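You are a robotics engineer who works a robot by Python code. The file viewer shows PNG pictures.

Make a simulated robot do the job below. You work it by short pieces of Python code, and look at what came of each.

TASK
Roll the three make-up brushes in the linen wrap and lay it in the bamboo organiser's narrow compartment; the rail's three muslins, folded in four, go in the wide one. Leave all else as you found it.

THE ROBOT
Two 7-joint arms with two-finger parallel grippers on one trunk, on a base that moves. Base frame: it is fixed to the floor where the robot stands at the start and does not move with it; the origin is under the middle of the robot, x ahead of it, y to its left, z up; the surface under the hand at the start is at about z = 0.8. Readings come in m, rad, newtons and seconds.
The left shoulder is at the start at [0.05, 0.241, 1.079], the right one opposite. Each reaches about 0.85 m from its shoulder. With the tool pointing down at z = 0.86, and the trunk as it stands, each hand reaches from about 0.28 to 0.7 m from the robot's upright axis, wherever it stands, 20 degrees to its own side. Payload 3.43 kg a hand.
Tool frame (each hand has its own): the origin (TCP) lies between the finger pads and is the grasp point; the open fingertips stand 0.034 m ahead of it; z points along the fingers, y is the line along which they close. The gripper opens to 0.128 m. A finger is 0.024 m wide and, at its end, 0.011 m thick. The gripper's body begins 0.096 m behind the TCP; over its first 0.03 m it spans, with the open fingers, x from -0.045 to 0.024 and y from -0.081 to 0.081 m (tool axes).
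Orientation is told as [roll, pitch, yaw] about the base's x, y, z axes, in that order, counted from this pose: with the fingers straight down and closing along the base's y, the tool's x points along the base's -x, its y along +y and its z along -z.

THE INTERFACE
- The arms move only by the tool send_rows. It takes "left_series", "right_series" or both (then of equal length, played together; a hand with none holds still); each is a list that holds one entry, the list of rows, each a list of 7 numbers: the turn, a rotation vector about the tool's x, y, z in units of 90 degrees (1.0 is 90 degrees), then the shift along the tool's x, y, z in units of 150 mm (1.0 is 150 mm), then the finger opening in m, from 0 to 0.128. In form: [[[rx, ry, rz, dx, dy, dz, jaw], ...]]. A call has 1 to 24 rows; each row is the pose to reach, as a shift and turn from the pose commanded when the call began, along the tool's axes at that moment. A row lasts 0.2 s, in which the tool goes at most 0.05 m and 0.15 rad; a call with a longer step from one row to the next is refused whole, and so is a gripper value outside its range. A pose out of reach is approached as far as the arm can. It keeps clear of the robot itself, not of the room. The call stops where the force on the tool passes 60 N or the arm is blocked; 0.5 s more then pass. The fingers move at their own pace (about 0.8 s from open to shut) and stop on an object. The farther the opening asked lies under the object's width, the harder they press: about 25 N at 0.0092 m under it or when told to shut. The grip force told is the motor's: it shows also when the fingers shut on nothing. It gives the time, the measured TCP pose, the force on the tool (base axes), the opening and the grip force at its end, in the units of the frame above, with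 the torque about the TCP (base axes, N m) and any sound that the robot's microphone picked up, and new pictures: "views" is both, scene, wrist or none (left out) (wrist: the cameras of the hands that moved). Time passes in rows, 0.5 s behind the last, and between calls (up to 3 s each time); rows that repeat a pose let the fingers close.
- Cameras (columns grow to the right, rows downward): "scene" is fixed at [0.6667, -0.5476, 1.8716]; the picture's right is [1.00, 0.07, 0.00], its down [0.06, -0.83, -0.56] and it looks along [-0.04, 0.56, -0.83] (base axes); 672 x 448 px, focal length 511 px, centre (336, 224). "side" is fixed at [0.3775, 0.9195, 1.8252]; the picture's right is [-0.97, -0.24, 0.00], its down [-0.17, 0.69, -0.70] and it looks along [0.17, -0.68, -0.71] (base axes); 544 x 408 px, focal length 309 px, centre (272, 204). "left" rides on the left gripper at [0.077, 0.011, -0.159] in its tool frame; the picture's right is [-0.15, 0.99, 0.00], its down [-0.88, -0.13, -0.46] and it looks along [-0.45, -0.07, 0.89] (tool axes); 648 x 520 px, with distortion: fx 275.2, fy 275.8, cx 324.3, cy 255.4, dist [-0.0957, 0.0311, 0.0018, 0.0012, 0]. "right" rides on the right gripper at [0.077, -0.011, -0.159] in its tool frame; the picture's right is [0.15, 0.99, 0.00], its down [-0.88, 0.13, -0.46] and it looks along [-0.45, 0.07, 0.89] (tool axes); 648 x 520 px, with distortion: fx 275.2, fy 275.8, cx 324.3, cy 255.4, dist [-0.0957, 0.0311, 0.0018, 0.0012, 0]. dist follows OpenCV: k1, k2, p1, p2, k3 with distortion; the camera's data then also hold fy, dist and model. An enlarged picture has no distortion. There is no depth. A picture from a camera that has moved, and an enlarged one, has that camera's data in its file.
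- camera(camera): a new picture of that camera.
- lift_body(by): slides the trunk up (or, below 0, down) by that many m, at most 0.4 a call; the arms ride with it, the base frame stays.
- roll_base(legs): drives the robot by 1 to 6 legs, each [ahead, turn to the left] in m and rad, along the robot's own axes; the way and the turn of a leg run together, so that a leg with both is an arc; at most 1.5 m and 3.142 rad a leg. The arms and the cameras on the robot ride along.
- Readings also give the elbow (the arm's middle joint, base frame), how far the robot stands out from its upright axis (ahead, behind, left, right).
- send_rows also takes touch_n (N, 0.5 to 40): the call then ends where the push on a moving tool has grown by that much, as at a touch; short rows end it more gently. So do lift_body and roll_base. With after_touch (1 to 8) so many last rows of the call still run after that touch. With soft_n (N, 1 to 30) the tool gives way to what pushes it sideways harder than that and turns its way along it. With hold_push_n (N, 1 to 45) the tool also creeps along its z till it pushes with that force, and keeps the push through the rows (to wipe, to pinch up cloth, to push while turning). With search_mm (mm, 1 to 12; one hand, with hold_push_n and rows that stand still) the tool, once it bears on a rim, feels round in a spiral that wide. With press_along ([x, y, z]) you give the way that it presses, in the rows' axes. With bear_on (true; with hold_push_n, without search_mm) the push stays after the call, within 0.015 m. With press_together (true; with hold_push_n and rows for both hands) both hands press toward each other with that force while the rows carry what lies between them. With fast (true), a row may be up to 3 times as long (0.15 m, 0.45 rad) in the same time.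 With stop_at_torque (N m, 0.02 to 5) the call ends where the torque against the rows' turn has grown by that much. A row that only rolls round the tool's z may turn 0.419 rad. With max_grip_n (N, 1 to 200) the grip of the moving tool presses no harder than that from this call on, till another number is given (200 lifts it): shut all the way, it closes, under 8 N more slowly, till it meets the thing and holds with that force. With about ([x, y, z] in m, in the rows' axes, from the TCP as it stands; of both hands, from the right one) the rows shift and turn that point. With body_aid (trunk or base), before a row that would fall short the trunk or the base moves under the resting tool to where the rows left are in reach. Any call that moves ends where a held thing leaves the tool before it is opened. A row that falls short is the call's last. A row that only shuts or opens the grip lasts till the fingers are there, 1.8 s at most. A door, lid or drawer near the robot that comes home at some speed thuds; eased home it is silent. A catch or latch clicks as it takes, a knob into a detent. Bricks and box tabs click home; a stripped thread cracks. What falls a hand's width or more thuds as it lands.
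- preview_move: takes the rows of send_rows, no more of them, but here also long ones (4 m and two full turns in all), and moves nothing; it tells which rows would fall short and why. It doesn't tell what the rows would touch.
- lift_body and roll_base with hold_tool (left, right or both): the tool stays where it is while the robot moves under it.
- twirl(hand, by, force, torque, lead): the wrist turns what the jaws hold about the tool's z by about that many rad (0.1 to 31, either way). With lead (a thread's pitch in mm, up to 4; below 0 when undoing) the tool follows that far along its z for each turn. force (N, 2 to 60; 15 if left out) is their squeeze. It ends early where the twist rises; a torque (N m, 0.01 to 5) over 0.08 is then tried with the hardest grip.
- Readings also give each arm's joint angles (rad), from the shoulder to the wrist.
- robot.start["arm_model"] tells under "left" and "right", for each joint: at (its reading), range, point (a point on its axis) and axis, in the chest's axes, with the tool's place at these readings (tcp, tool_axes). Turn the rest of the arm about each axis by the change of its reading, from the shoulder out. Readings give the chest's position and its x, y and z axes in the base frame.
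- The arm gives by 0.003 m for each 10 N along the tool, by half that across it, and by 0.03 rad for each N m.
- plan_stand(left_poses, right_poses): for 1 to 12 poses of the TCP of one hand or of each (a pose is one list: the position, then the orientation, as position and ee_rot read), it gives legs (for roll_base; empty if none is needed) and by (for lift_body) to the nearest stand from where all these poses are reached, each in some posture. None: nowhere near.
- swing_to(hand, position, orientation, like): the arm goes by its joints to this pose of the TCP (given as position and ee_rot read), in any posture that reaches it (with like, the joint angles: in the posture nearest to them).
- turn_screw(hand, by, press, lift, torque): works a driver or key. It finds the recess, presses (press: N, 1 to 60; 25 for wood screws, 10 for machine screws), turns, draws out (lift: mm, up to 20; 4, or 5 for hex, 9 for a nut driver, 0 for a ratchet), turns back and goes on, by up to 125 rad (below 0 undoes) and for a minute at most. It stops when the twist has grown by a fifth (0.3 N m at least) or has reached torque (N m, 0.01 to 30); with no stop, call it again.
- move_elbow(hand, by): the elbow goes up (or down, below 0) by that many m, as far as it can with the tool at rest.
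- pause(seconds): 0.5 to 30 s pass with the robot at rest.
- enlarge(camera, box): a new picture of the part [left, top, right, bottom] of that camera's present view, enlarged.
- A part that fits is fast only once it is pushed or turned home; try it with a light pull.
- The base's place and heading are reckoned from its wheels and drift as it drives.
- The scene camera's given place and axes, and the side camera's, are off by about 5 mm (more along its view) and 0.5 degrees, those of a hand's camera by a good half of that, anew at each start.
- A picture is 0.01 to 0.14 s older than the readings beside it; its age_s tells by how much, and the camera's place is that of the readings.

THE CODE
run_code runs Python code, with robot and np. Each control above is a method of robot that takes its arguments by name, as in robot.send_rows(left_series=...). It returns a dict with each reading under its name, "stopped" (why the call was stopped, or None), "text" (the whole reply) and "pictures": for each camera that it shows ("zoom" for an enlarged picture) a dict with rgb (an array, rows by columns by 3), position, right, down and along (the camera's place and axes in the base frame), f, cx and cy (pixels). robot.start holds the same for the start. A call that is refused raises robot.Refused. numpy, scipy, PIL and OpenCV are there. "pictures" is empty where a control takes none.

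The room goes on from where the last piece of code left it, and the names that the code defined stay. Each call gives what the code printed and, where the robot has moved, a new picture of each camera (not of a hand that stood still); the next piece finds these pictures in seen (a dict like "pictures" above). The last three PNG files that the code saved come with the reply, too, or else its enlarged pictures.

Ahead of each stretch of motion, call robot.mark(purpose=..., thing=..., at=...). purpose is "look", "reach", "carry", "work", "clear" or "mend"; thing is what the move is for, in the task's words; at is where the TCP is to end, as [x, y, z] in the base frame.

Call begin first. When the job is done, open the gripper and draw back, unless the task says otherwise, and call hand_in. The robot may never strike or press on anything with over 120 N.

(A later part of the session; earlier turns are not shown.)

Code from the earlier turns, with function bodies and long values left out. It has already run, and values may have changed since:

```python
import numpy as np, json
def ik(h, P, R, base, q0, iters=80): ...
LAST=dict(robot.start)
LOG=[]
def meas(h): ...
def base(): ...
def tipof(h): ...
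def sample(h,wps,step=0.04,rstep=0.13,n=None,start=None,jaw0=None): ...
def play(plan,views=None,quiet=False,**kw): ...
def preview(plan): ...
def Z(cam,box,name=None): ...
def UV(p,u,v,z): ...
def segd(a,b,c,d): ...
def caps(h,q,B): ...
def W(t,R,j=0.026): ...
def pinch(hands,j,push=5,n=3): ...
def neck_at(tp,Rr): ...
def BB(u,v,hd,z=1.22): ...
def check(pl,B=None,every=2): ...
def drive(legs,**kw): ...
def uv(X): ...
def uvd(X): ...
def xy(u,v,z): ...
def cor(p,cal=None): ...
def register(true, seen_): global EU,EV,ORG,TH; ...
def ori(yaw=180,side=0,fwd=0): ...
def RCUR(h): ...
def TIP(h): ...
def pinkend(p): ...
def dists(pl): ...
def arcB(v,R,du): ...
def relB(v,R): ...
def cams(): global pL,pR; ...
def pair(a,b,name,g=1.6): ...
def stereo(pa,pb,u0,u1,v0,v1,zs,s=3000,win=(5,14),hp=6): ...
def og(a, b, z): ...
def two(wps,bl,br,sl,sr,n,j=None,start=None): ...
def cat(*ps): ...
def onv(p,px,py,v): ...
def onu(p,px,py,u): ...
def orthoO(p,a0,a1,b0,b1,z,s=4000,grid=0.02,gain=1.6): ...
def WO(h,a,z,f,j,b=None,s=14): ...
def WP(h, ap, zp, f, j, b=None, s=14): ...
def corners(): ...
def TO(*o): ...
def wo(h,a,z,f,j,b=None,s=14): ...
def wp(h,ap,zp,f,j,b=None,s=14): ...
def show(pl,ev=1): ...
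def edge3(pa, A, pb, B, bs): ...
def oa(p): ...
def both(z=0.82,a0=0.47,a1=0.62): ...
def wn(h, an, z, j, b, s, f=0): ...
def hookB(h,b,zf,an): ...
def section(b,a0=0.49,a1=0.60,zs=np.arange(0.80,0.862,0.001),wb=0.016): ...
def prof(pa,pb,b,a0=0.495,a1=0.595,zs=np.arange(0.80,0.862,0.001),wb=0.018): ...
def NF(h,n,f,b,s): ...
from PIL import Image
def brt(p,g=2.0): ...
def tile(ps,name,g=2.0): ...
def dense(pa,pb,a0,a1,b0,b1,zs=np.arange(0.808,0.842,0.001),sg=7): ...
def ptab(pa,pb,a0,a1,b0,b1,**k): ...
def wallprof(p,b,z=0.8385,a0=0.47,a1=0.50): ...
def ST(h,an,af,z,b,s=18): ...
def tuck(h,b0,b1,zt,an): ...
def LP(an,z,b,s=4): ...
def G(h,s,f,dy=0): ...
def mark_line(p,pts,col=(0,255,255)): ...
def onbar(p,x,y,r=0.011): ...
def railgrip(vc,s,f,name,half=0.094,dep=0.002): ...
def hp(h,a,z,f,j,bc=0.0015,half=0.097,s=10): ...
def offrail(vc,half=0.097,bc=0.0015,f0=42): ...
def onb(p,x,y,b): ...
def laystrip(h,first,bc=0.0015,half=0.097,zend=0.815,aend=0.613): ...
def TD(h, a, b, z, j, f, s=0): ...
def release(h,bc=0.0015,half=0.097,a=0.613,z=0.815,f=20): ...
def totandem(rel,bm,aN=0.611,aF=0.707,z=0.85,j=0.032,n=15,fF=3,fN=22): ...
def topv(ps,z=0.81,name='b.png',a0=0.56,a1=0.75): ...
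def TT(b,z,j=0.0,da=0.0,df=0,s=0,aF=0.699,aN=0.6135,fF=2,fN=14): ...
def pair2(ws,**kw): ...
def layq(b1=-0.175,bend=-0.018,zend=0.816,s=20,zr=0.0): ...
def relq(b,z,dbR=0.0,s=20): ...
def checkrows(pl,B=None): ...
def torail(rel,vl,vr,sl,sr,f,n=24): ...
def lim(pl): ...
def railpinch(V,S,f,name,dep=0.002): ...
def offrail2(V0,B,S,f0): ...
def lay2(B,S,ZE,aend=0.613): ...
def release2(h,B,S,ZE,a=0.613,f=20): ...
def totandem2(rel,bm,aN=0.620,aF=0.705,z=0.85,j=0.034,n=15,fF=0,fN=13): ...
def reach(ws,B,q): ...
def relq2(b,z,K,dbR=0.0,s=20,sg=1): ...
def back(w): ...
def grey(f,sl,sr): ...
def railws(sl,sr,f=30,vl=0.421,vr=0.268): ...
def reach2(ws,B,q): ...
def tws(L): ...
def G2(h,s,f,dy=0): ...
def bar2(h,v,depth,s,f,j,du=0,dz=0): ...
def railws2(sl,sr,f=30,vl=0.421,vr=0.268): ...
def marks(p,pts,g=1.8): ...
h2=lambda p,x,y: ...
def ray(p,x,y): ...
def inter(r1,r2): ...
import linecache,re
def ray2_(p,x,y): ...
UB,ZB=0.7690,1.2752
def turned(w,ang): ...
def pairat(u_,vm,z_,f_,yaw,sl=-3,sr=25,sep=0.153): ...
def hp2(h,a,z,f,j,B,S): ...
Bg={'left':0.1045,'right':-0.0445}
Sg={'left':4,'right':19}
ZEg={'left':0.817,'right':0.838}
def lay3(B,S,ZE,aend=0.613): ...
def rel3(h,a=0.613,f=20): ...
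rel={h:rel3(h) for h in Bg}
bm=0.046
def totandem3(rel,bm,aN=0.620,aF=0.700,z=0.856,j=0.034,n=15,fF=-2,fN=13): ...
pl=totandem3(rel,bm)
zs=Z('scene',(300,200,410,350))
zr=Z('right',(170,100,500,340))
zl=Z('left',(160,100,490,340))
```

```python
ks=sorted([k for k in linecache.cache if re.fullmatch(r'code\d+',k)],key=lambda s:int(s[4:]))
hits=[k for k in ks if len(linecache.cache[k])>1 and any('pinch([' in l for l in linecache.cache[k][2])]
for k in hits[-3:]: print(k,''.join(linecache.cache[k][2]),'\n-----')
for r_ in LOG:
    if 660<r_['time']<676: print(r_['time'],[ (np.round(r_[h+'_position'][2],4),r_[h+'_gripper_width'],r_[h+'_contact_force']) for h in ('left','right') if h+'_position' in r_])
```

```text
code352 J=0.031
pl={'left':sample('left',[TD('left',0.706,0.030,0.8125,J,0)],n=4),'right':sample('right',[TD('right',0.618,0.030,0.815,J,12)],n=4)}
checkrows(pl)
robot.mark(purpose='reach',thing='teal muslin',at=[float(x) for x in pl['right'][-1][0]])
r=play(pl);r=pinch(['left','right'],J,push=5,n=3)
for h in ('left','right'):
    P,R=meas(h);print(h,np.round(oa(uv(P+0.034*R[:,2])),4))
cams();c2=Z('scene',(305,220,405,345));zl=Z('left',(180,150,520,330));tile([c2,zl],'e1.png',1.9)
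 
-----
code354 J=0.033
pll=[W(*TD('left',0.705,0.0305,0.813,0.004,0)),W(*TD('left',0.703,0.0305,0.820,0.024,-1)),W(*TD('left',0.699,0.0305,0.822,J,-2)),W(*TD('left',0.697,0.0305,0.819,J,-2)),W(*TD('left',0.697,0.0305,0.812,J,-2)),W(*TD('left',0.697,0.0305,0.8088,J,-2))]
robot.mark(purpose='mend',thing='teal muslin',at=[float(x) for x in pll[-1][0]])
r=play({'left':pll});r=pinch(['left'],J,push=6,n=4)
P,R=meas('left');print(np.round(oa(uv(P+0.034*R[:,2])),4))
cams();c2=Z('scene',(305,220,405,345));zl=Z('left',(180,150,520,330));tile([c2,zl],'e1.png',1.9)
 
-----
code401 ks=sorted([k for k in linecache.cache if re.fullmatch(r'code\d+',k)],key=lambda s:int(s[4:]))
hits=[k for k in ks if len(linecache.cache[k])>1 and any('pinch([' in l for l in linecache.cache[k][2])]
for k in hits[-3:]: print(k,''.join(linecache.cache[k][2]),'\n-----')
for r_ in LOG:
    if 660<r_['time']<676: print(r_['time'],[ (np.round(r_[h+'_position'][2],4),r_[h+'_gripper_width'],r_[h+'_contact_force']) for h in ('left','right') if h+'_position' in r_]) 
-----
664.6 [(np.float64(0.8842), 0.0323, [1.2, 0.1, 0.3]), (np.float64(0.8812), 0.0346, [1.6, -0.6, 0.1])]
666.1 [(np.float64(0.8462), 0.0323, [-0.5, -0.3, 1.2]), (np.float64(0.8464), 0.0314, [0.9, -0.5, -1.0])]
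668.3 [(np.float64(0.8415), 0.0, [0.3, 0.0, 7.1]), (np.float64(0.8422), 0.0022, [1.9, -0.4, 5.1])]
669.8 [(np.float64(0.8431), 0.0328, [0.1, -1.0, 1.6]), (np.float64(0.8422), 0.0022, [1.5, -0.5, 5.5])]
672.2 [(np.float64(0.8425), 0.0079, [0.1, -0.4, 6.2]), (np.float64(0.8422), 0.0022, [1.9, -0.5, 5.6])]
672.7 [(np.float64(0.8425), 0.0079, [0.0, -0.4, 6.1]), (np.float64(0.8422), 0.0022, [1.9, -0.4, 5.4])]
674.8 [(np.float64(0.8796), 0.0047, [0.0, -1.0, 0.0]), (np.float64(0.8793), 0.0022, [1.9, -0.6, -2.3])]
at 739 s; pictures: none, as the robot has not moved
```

```python
J=0.032;bF,bN=0.0425,0.045
pl={'left':sample('left',[TD('left',0.698,bF,0.822,J,-2),TD('left',0.698,bF,0.8092,J,-2)],n=5),'right':sample('right',[TD('right',0.618,bN,0.825,J,12),TD('right',0.618,bN,0.812,J,12)],n=5)}
checkrows(pl)
robot.mark(purpose='reach',thing='grey muslin',at=[float(x) for x in pl['right'][-1][0]])
r=play(pl)
if not r['stopped']: r=pinch(['left','right'],J,push=5,n=3)
for h in ('left','right'):
    P,R=meas(h);print(h,np.round(oa(uv(P+0.034*R[:,2])),4))
cams();c2=Z('scene',(305,220,405,345));zl=Z('left',(180,150,520,330));zr=Z('right',(150,150,490,330));tile([zr,zl],'a.png',1.9);Image.fromarray(brt(c2,2)).save('b.png')
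```

```text
0:-14/332/574 1:-15/335/578 2:-16/337/581 3:-16/339/584 4:-16/340/585
t 740.9 stopped None
  left tip [ 0.6941 -0.0161  0.8091] rot [   0.    -1.9 -170.8] F [0.1, 0.5, 1.7] w 0.0316 g 0.1 q [ 1.2   0.37 -1.42  1.26 -1.88  1.49  1.19]
  right tip [ 0.6145 -0.0193  0.8122] rot [  0.1 -11.8   9.4] F [1.1, -1.2, 0.6] w 0.0317 g 0.0 q [ 1.44 -0.04 -1.89  1.43 -1.87  1.18 -1.88]
   ["left joints allow a turn about the tool's z of: [4.189, -2.269]", "right joints allow a turn about the tool's z of: [2.967, -1.047]", 'stops so far: 2']
t 746.9 stopped None
  left tip [ 0.6939 -0.0164  0.808 ] rot [   0.2   -1.8 -170.5] F [-0.3, 0.5, 4.9] w 0.0043 g 24.7 q [ 1.19  0.37 -1.42  1.26 -1.88  1.48  1.2 ]
  right tip [ 0.6157 -0.019   0.809 ] rot [  0.  -12.2   9.3] F [1.8, -2.0, 5.6] w 0.0037 g 3.7 q [ 1.44 -0.05 -1.89  1.42 -1.88  1.17 -1.87]
   ['left_mean force: [0.16, 0.43, 4.66]', 'right_mean force: [1.64, -1.91, 4.87]', "left joints allow a turn about the tool's z of: [4.189, -2.269]", "right joints allow a turn about the tool's z of: [2.967, -1.047]", 'stops so far: 2']
  resync left [-0.0003 -0.0008 -0.0012]
  resync right [ 0.0013  0.0004 -0.0031]
left [0.6977 0.0416 0.808 ]
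right [0.6195 0.0452 0.809 ]
at 747 s; pictures: scene, right, left, side, a.png, b.png
```

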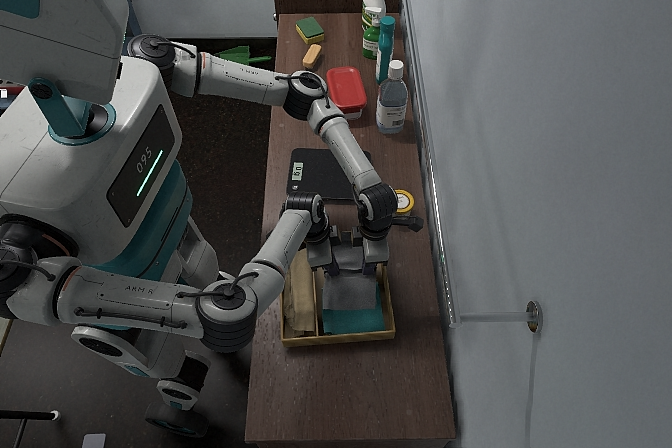

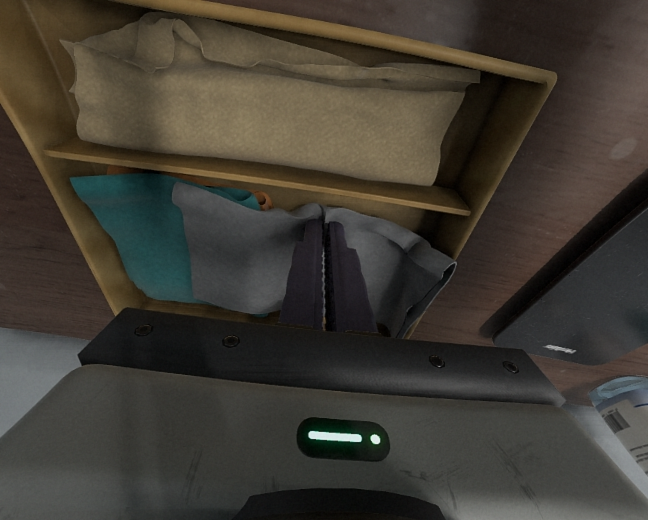

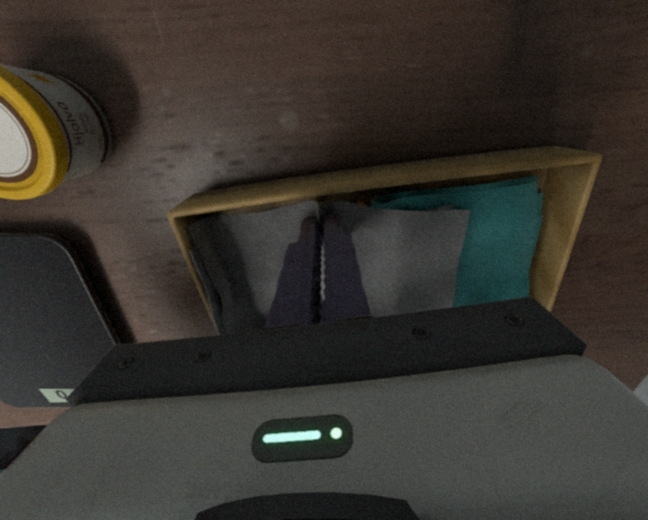

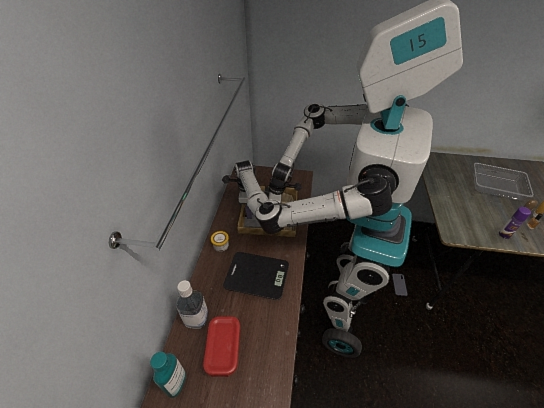

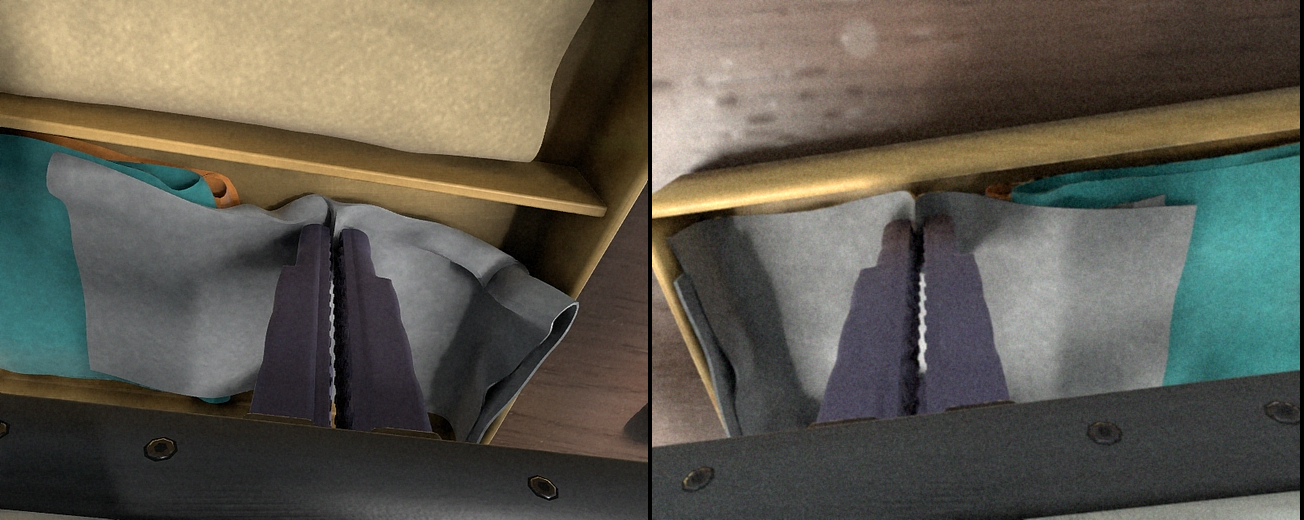

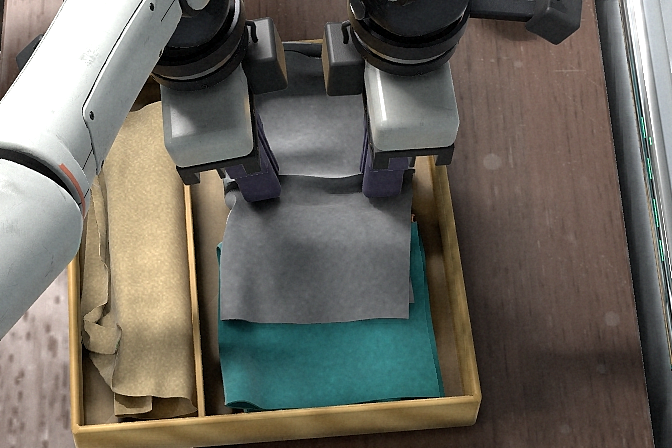

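```python
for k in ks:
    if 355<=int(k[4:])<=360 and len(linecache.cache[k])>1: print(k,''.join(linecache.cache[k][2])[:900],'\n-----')
K=dict(aF=0.695,aN=0.616,fF=-2,fN=12)
K0=dict(aF=0.6975,aN=0.619,fF=-2,fN=12)
ws=[TT(0.0435,0.83,**K0),TT(0.046,0.885,**K0),TT(0.062,0.945,s=-3,**K),TT(0.115,0.968,s=-9,**K),TT(0.163,0.960,s=-14,**K),TT(0.178,0.946,s=-16,**K)]
pl=pair2(ws,step=0.022);lim(pl);check(pl);checkrows(pl);preview(pl)
```

```text
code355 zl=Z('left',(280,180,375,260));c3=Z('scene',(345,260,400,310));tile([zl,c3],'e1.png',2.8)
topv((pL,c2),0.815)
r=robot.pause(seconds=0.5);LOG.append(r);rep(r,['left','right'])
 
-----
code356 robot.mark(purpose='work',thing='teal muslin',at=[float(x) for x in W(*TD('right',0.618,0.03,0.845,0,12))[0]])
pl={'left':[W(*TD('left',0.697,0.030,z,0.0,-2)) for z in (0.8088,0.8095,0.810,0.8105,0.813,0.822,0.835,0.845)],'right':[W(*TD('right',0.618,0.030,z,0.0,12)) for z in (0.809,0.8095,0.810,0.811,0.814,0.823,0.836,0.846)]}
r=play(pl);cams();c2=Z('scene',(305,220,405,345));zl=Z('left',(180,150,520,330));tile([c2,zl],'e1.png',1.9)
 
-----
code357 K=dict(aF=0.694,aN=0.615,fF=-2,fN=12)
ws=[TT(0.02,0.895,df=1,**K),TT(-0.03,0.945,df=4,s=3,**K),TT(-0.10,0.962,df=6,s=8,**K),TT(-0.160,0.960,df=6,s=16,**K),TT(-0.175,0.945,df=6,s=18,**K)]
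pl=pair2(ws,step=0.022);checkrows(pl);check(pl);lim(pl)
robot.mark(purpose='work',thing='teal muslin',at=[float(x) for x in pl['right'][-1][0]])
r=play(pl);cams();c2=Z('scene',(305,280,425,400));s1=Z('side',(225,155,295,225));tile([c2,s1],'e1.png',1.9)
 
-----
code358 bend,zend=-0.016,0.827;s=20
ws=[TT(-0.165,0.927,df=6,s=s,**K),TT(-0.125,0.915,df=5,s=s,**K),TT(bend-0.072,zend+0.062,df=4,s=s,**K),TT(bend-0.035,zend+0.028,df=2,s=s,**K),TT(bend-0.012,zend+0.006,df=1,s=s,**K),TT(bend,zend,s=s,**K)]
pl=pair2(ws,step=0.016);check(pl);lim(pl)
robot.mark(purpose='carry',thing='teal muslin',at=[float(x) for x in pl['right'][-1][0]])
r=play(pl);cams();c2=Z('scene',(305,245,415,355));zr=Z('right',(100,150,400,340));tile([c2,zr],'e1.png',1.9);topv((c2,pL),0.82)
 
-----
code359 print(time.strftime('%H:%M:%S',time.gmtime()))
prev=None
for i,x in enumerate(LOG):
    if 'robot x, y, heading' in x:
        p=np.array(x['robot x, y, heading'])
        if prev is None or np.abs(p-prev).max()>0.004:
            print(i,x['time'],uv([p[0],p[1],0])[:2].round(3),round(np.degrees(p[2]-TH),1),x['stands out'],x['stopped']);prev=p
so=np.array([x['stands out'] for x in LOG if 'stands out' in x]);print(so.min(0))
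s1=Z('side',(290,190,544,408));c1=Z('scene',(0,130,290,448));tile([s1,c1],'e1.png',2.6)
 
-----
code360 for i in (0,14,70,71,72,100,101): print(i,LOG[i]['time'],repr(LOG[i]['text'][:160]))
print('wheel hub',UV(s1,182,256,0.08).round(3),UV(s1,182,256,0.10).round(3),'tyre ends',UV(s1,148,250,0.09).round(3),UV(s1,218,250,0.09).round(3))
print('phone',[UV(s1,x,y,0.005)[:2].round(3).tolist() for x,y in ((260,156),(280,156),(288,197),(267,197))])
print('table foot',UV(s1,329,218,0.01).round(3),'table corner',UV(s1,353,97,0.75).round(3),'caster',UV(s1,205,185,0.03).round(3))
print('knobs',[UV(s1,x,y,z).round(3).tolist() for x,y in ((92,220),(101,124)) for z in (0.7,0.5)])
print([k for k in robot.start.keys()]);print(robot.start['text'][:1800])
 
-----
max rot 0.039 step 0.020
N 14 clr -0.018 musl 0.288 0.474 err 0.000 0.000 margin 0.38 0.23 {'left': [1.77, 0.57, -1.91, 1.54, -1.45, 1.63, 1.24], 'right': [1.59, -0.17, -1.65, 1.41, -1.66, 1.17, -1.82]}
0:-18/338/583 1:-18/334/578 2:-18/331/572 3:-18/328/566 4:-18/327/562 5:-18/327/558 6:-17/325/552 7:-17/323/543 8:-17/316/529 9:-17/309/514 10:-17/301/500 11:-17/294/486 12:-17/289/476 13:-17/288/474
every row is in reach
at 747 s; pictures: scene, side
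```

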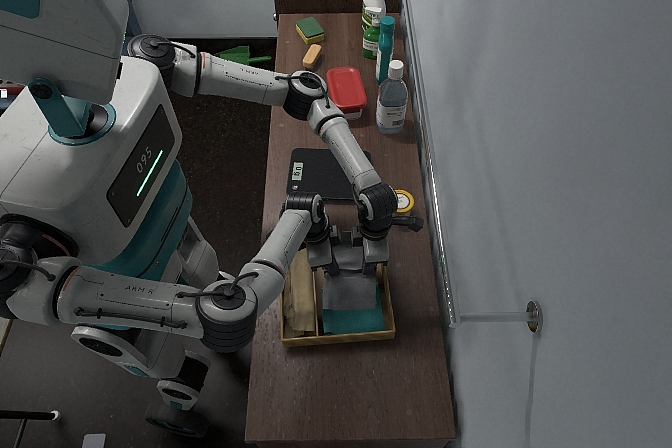

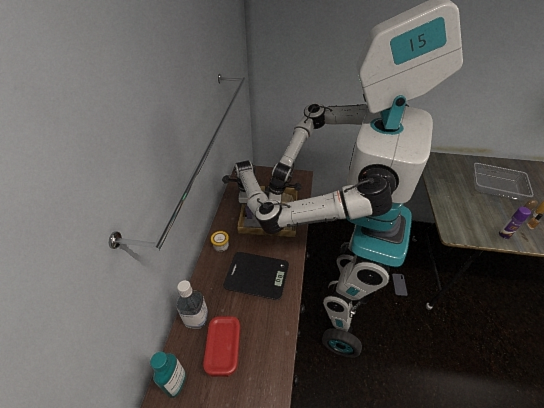

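```python
def barclr(pl):
    Bx=base();q={h:np.array(LAST[h+'_joint angles']) for h in pl};out=[]
    a_,b_=np.array(xy(UB,-0.4,1.278)),np.array(xy(UB,0.53,1.278))
    for i in range(max(len(p) for p in pl.values())):
        m=9
        for h in pl:
            P,R=pl[h][min(i,len(pl[h])-1)][:2];q[h],_,_,_=ik(h,P,R,Bx,q[h],40)
            m=min(m,min(segd(c[0],c[1],a_,b_)-c[2]-0.008 for c in caps(h,q[h],Bx)))
        out.append('%.0f'%(1000*m))
    print('bar clearance',' '.join(out))
ws=[TT(0.0435,0.83,**K0),TT(0.046,0.885,df=2,**K0),TT(0.062,0.943,df=5,s=-3,**K),TT(0.115,0.964,df=6,s=-9,**K),TT(0.163,0.959,df=6,s=-14,**K),TT(0.178,0.946,df=6,s=-16,**K)]
first={'left':[W(*TD('left',0.6977,0.0418,z,0.0,-2)) for z in (0.8088,0.810,0.814)],'right':[W(*TD('right',0.6193,0.045,z,0.0,12)) for z in (0.8098,0.811,0.815)]}
pl={h:first[h]+sample(h,[w[h] for w in ws],n=15,start=first[h][-1][:2],jaw0=0.0) for h in first}
lim(pl);check(pl);barclr(pl);preview(pl);show(pl,2)
```

```text
max rot 0.035 step 0.018
N 18 clr -0.018 musl 0.282 0.480 err 0.000 0.000 margin 0.41 0.25 {'left': [1.78, 0.6, -1.9, 1.66, -1.55, 1.6, 1.33], 'right': [1.61, -0.15, -1.69, 1.52, -1.8, 1.13, -1.67]}
bar clearance 150 149 145 135 119 104 89 76 66 57 52 49 49 52 55 59 63 67
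every row is in reach
left (0.698 0.042 0.809|0.000) (0.698 0.042 0.814|0.000) (0.698 0.044 0.843|0.000) (0.698 0.046 0.879|0.000) (0.697 0.051 0.915|0.000) (0.695 0.066 0.947|0.000) (0.695 0.101 0.962|0.000) (0.695 0.138 0.963|0.000) (0.695 0.173 0.952|0.000) (0.695 0.178 0.946|0.000)
right (0.619 0.045 0.810|0.000) (0.619 0.045 0.815|0.000) (0.619 0.044 0.845|0.000) (0.619 0.045 0.880|0.000) (0.618 0.051 0.916|0.000) (0.616 0.066 0.949|0.000) (0.616 0.101 0.964|0.000) (0.616 0.139 0.964|0.000) (0.616 0.173 0.953|0.000) (0.616 0.178 0.948|0.000)
at 747 s; pictures: scene, side
```

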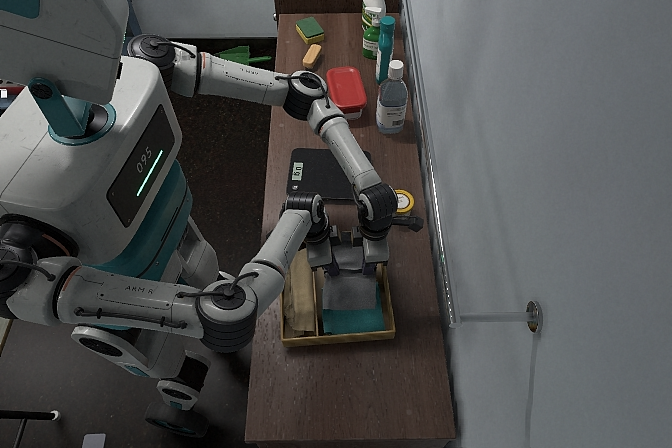

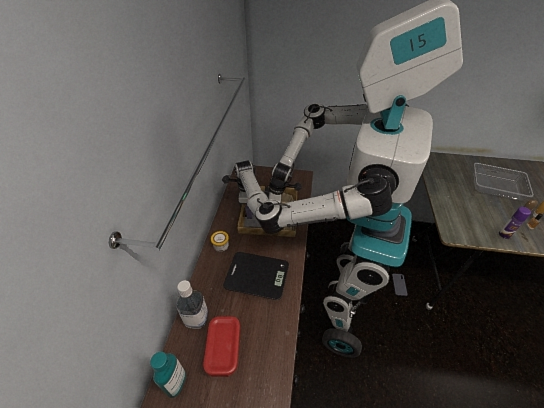

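```python
robot.mark(purpose='work',thing='grey muslin',at=[float(x) for x in pl['right'][-1][0]])
r=play(pl)
cams();c2=Z('scene',(290,170,420,300));s1=Z('side',(215,185,305,275));tile([c2,s1],'a.png',2.0)
zl=Z('left',(220,150,480,330));zr=Z('right',(200,150,460,330));tile([zr,zl],'b.png',2.0)
```

```text
t 751.0 stopped None
  left tip [0.6816 0.1192 0.9472] rot [ -16.2    3.7 -172.2] F [-1.7, -0.9, -0.2] w 0.0042 g 25.2 q [ 1.58  0.64 -1.63  1.66 -1.7   1.78  1.31]
  right tip [0.602  0.1129 0.9475] rot [ 16.9 -17.1   4.1] F [2.5, -1.3, -0.8] w 0.0022 g 25.0 q [ 1.58 -0.15 -1.66  1.52 -1.82  1.16 -1.68]
   ["left joints allow a turn about the tool's z of: [4.189, -1.745]", "right joints allow a turn about the tool's z of: [2.967, -1.222]", 'stops so far: 2']
at 752 s; pictures: scene, right, left, side, a.png, b.png
```

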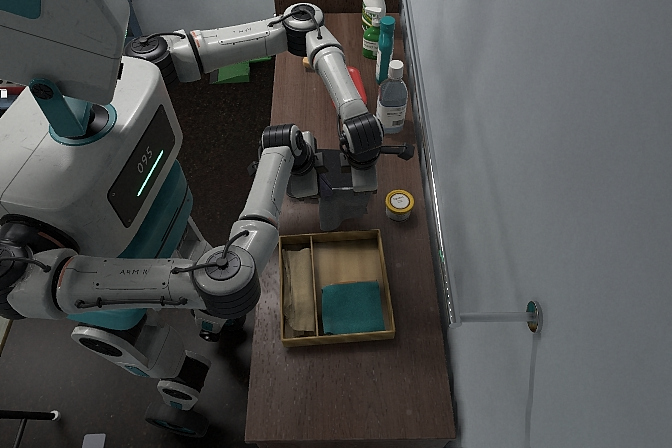

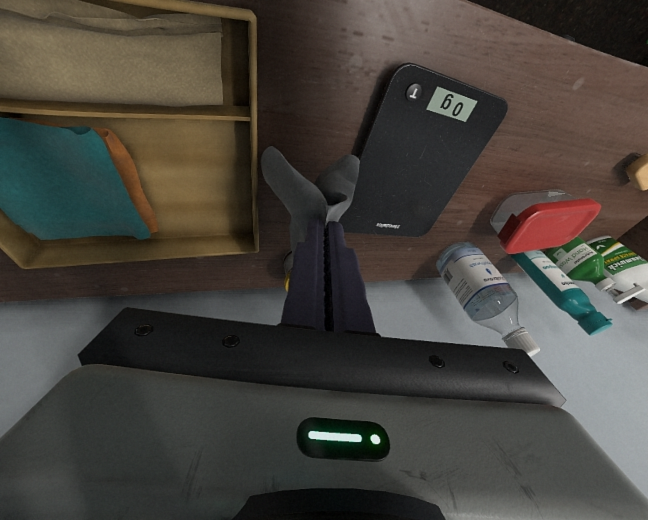

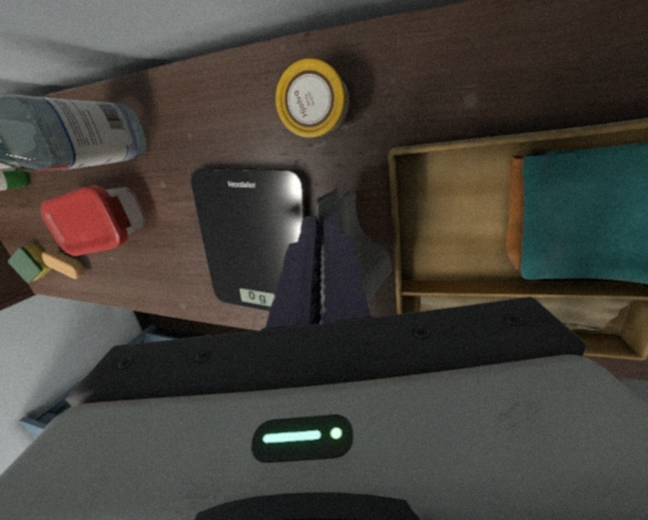

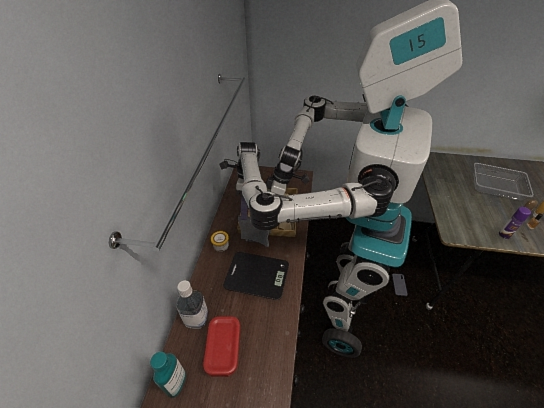

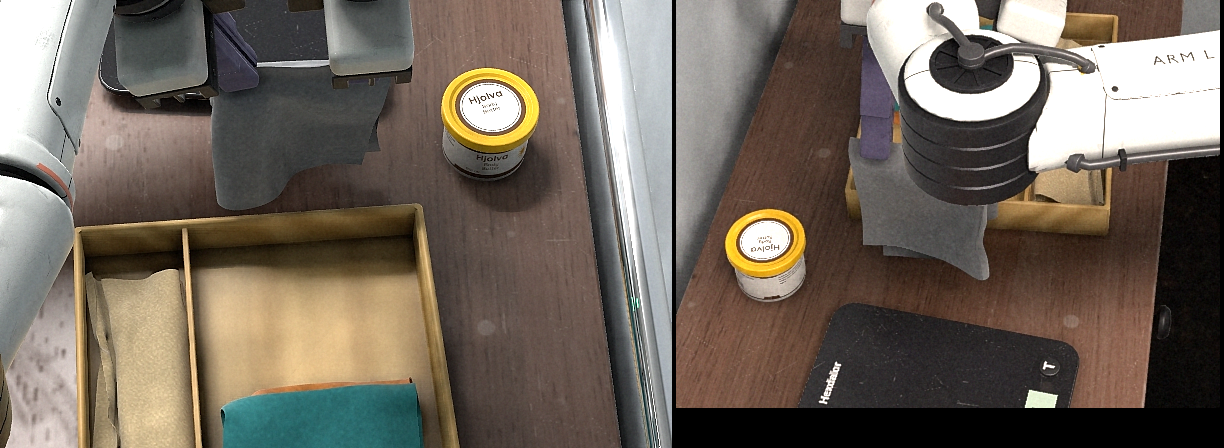

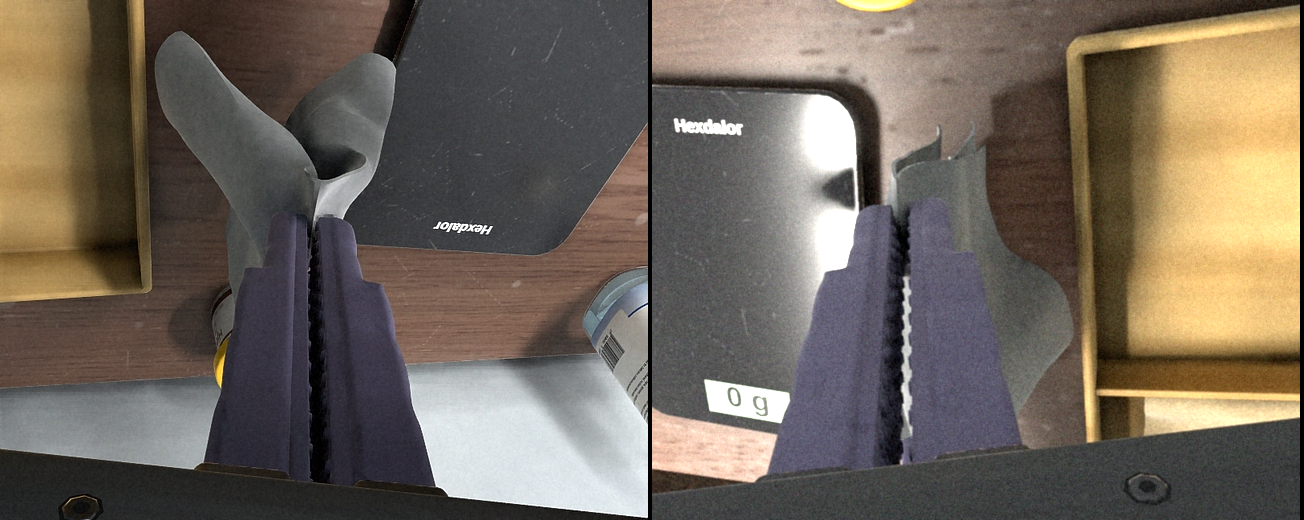

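```python
print('right leaf near corner',TO((zr,180,32),(c2,222,206)),TO((zr,157,65),(zl,1073-652,320)))
print('left leaf near corner',TO((zr,390,57),(s1,986-676,277)))
print('far corners',TO((zl,974-652,123),(c2,362,163)),TO((zl,939-652,125),(s1,863-676,243)))
print('tips',oa(tipof('left')),oa(tipof('right')))
print('wall',[oa(UV(zr,x,y,0.8395)) for x,y in ((146,5),(151,285))],[oa(UV(zl,x-652,y,0.8395)) for x,y in ((1067,50),(1087,430))])
```

```text
right leaf near corner (array([0.6021, 0.1514, 0.8235]), array([0.0006, 0.0006])) (array([0.612 , 0.1408, 0.8339]), array([0.0005, 0.0005]))
left leaf near corner (array([0.5994, 0.2324, 0.8552]), array([0.003, 0.003]))
far corners (array([0.707 , 0.182 , 0.8165]), array([0.0009, 0.0009])) (array([0.714 , 0.1915, 0.8431]), array([0.0013, 0.0013]))
tips (0.696, 0.1778, 0.9472) (0.6162, 0.1778, 0.9475)
wall [(0.5857, 0.1373, 0.8395), (0.7317, 0.135, 0.8395)] [(0.736, 0.1351, 0.8395), (0.5522, 0.1365, 0.8395)]
at 752 s; pictures: none, as the robot has not moved
```

```python
bend,zend=0.002,0.835;s=-20
ws=[TT(0.176,0.934,df=6,s=-18,**K),TT(0.136,0.923,df=5,s=s,**K),TT(bend+0.078,zend+0.060,df=4,s=s,**K),TT(bend+0.038,zend+0.027,df=2,s=s,**K),TT(bend+0.012,zend+0.006,df=1,s=s,**K),TT(bend,zend,s=s,**K)]
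pl=pair2(ws,step=0.016);check(pl);lim(pl);barclr(pl);preview(pl)
robot.mark(purpose='carry',thing='grey muslin',at=[float(x) for x in pl['right'][-1][0]])
r=play(pl);cams();c2=Z('scene',(300,215,410,350));s1=Z('side',(225,175,305,255));tile([c2,s1],'a.png',2.0)
zl=Z('left',(120,130,420,340));zr=Z('right',(250,130,560,340));tile([zr,zl],'b.png',2.2)
```

```text
N 15 clr -0.018 musl 0.287 0.485 err 0.000 0.000 margin 0.26 0.28 {'left': [1.4, -0.14, -1.79, 0.63, -1.64, 1.65, 1.11], 'right': [1.31, 0.37, -1.67, 1.64, -1.82, 0.99, -2.11]}
max rot 0.025 step 0.015
bar clearance 75 77 76 78 83 86 89 94 100 109 116 123 130 137 139
every row is in reach
t 755.1 stopped None
  left tip [ 0.6936 -0.0557  0.835 ] rot [ -20.2   -1.7 -170.4] F [-1.0, -0.7, -1.0] w 0.0042 g 24.9 q [ 1.37 -0.12 -1.7   0.66 -1.74  1.68  1.12]
  right tip [ 0.6146 -0.0627  0.8362] rot [ 20.4 -11.1   5.2] F [1.4, -0.6, -1.1] w 0.0022 g 24.8 q [ 1.38  0.35 -1.76  1.64 -1.76  0.93 -2.09]
   ["left joints allow a turn about the tool's z of: [4.014, -1.92]", "right joints allow a turn about the tool's z of: [2.967, -0.873]", 'stops so far: 2']
at 755 s; pictures: scene, right, left, side, a.png, b.png
```

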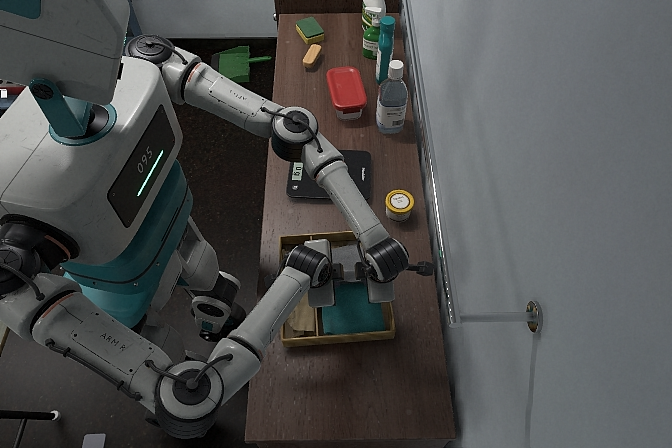

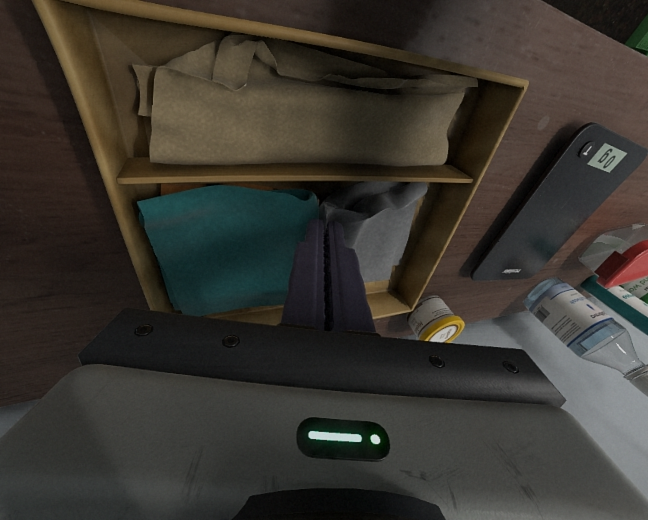

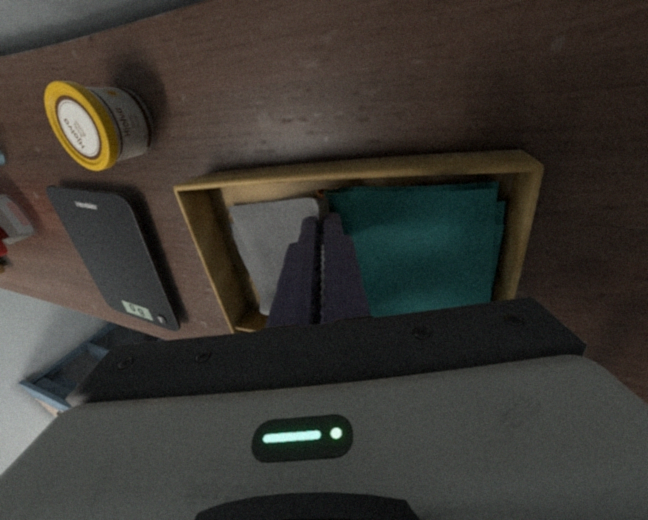

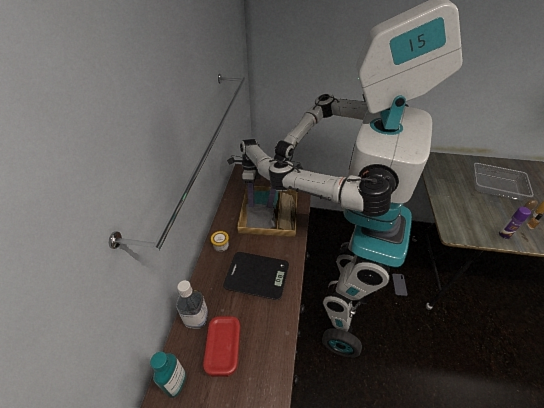

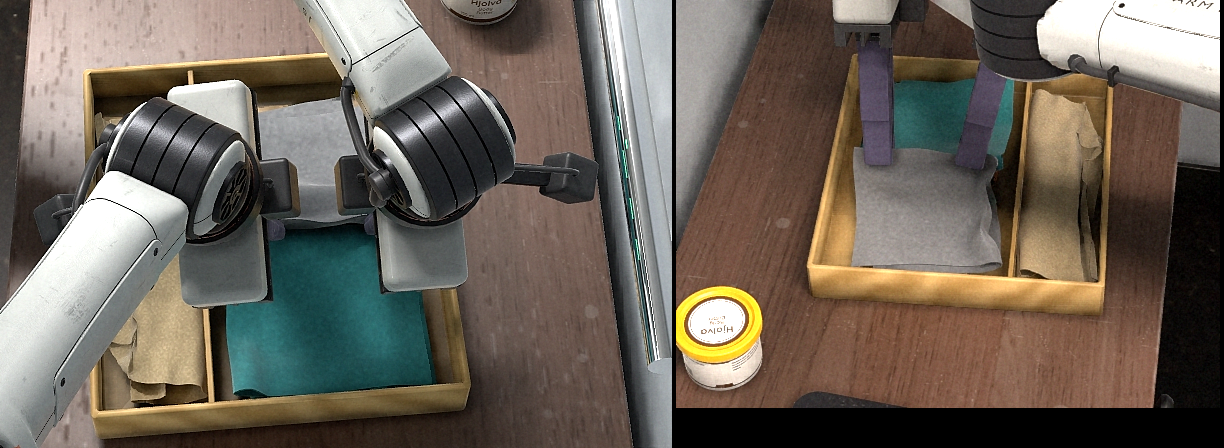

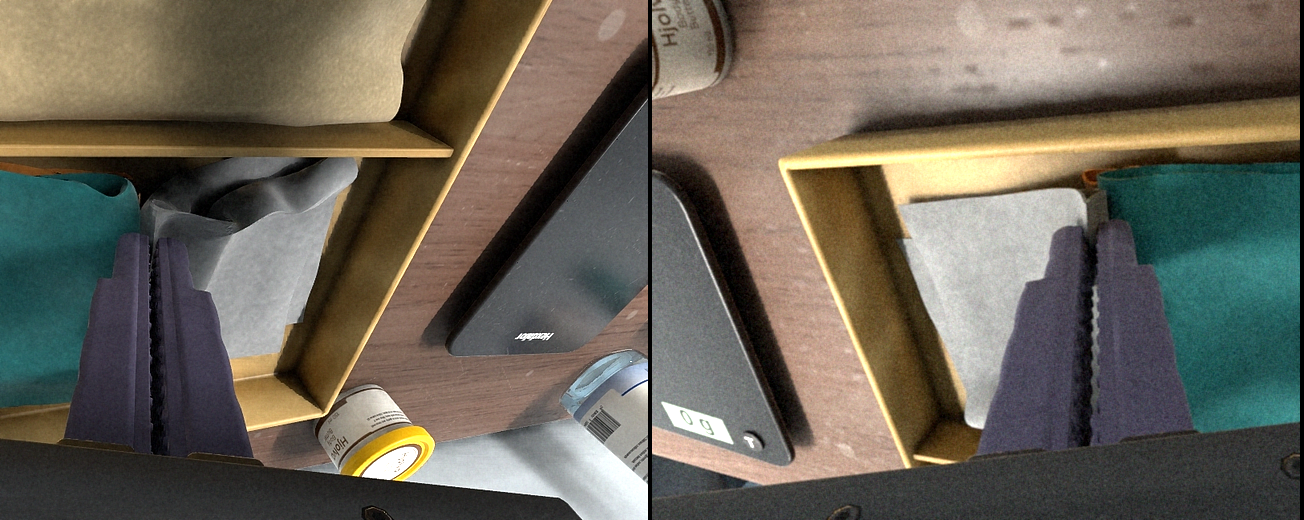

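```python
rel=relq2(bend,zend,K,s=-20,sg=-1)
up={'left':[TD('left',0.690,-0.026,0.915,0.03,2,-14),TD('left',0.675,0.0,0.985,0.05,8,-4)],'right':[TD('right',0.603,-0.034,0.915,0.03,15,-15),TD('right',0.565,-0.04,0.985,0.05,18,-4)]}
pl={h:rel[h]+sample(h,up[h],n=5,start=rel[h][-1][:2],jaw0=rel[h][-1][2]) for h in rel}
lim(pl);check(pl);checkrows(pl);barclr(pl);preview(pl);show(pl)
```

```text
max rot 0.085 step 0.031
N 12 clr -0.017 musl 0.371 0.667 err 0.000 0.000 margin 0.08 0.47 {'left': [1.82, 0.25, -1.81, 1.46, -1.46, 1.49, 1.48], 'right': [1.79, 0.42, -1.71, 2.04, -1.71, 1.29, -1.78]}
0:-17/490/667 1:-17/490/667 2:-17/491/667 3:-17/497/671 4:-17/507/678 5:-17/521/685 6:-17/529/690 7:-15/495/685 8:-10/454/678 9:-2/418/672 10:10/384/668 11:16/371/668
bar clearance 139 138 136 131 128 121 105 90 68 62 67 58
every row is in reach
left (0.695 0.002 0.835|0.000) (0.695 0.002 0.836|0.013) (0.695 0.001 0.838|0.014) (0.695 -0.004 0.843|0.014) (0.695 -0.012 0.847|0.014) (0.695 -0.022 0.855|0.016) (0.695 -0.030 0.871|0.020) (0.693 -0.029 0.890|0.024) (0.689 -0.025 0.920|0.031) (0.684 -0.017 0.948|0.039) (0.678 -0.005 0.975|0.047) (0.675 0.000 0.985|0.050)
right (0.616 0.002 0.837|0.000) (0.616 0.002 0.838|0.013) (0.616 0.001 0.840|0.014) (0.616 -0.004 0.845|0.014) (0.616 -0.012 0.849|0.014) (0.616 -0.022 0.857|0.016) (0.616 -0.030 0.873|0.020) (0.611 -0.032 0.892|0.024) (0.601 -0.035 0.921|0.032) (0.588 -0.037 0.948|0.039) (0.572 -0.039 0.975|0.047) (0.565 -0.040 0.985|0.050)
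at 755 s; pictures: scene, side
```

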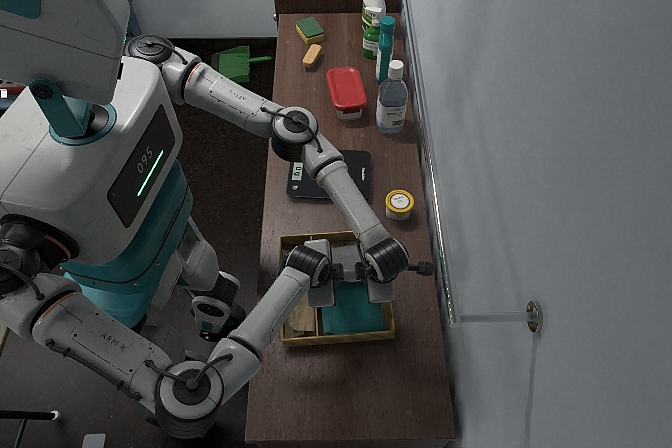

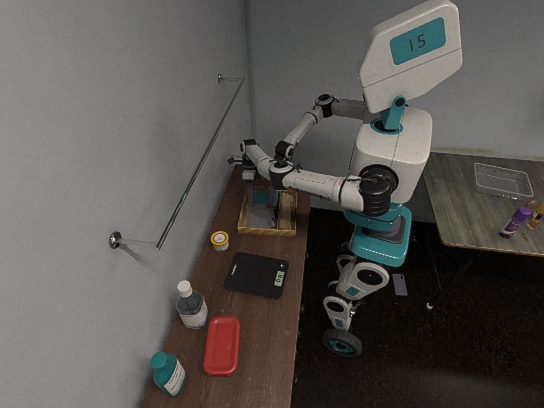

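```python
steps=((0,0.001,0.013,-20),(-0.001,0.003,0.014,-20),(-0.006,0.008,0.014,-19),(-0.013,0.013,0.014,-17.5),(-0.020,0.022,0.016,-15.5),(-0.024,0.038,0.02,-13))
rel={h:[W(*TT(bend+db,zend+dz,j,s=s_,**K)[h]) for db,dz,j,s_ in steps] for h in ('left','right')}
up={'left':[TD('left',0.690,-0.015,0.915,0.03,2,-9),TD('left',0.672,0.02,0.985,0.05,8,0)],'right':[TD('right',0.600,-0.028,0.915,0.03,15,-10),TD('right',0.560,-0.04,0.985,0.05,18,-2)]}
pl={h:rel[h]+sample(h,up[h],n=5,start=rel[h][-1][:2],jaw0=rel[h][-1][2]) for h in rel}
lim(pl);check(pl);checkrows(pl);barclr(pl)
robot.mark(purpose='clear',thing='grey muslin',at=[float(x) for x in pl['right'][-1][0]])
r=play(pl);cams();c2=Z('scene',(270,215,410,355));s1=Z('side',(225,175,305,255));tile([c2,s1],'a.png',2.0)
zl=Z('left',(170,80,480,330));zr=Z('right',(180,100,480,330));tile([zr,zl],'b.png',2.2)
```

```text
max rot 0.073 step 0.032
N 11 clr -0.017 musl 0.334 0.661 err 0.000 0.000 margin 0.26 0.47 {'left': [1.8, 0.39, -1.77, 1.6, -1.5, 1.45, 1.51], 'right': [1.82, 0.39, -1.73, 2.05, -1.71, 1.3, -1.75]}
0:-17/490/667 1:-17/491/667 2:-17/489/668 3:-17/488/670 4:-17/482/669 5:-17/467/664 6:-13/443/662 7:-3/410/662 8:11/378/661 9:20/346/663 10:23/334/665
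bar clearance 138 136 130 123 112 94 79 68 64 69 66
t 758.2 stopped None
  left tip [ 0.671  -0.0403  0.9852] rot [  -0.3    7.9 -170.8] F [0.4, 0.1, 0.1] w 0.0499 g 0.1 q [ 1.59  0.4  -1.49  1.6  -1.69  1.65  1.5 ]
  right tip [ 0.563  -0.109   0.9855] rot [  2.4 -17.8   8.4] F [1.3, -1.8, -1.0] w 0.0498 g 0.1 q [ 1.78  0.39 -1.7   2.04 -1.72  1.34 -1.76]
   ["left joints allow a turn about the tool's z of: [4.363, -1.571]", "right joints allow a turn about the tool's z of: [4.887, -1.222]", 'stops so far: 2']
at 758 s; pictures: scene, right, left, side, a.png, b.png
```

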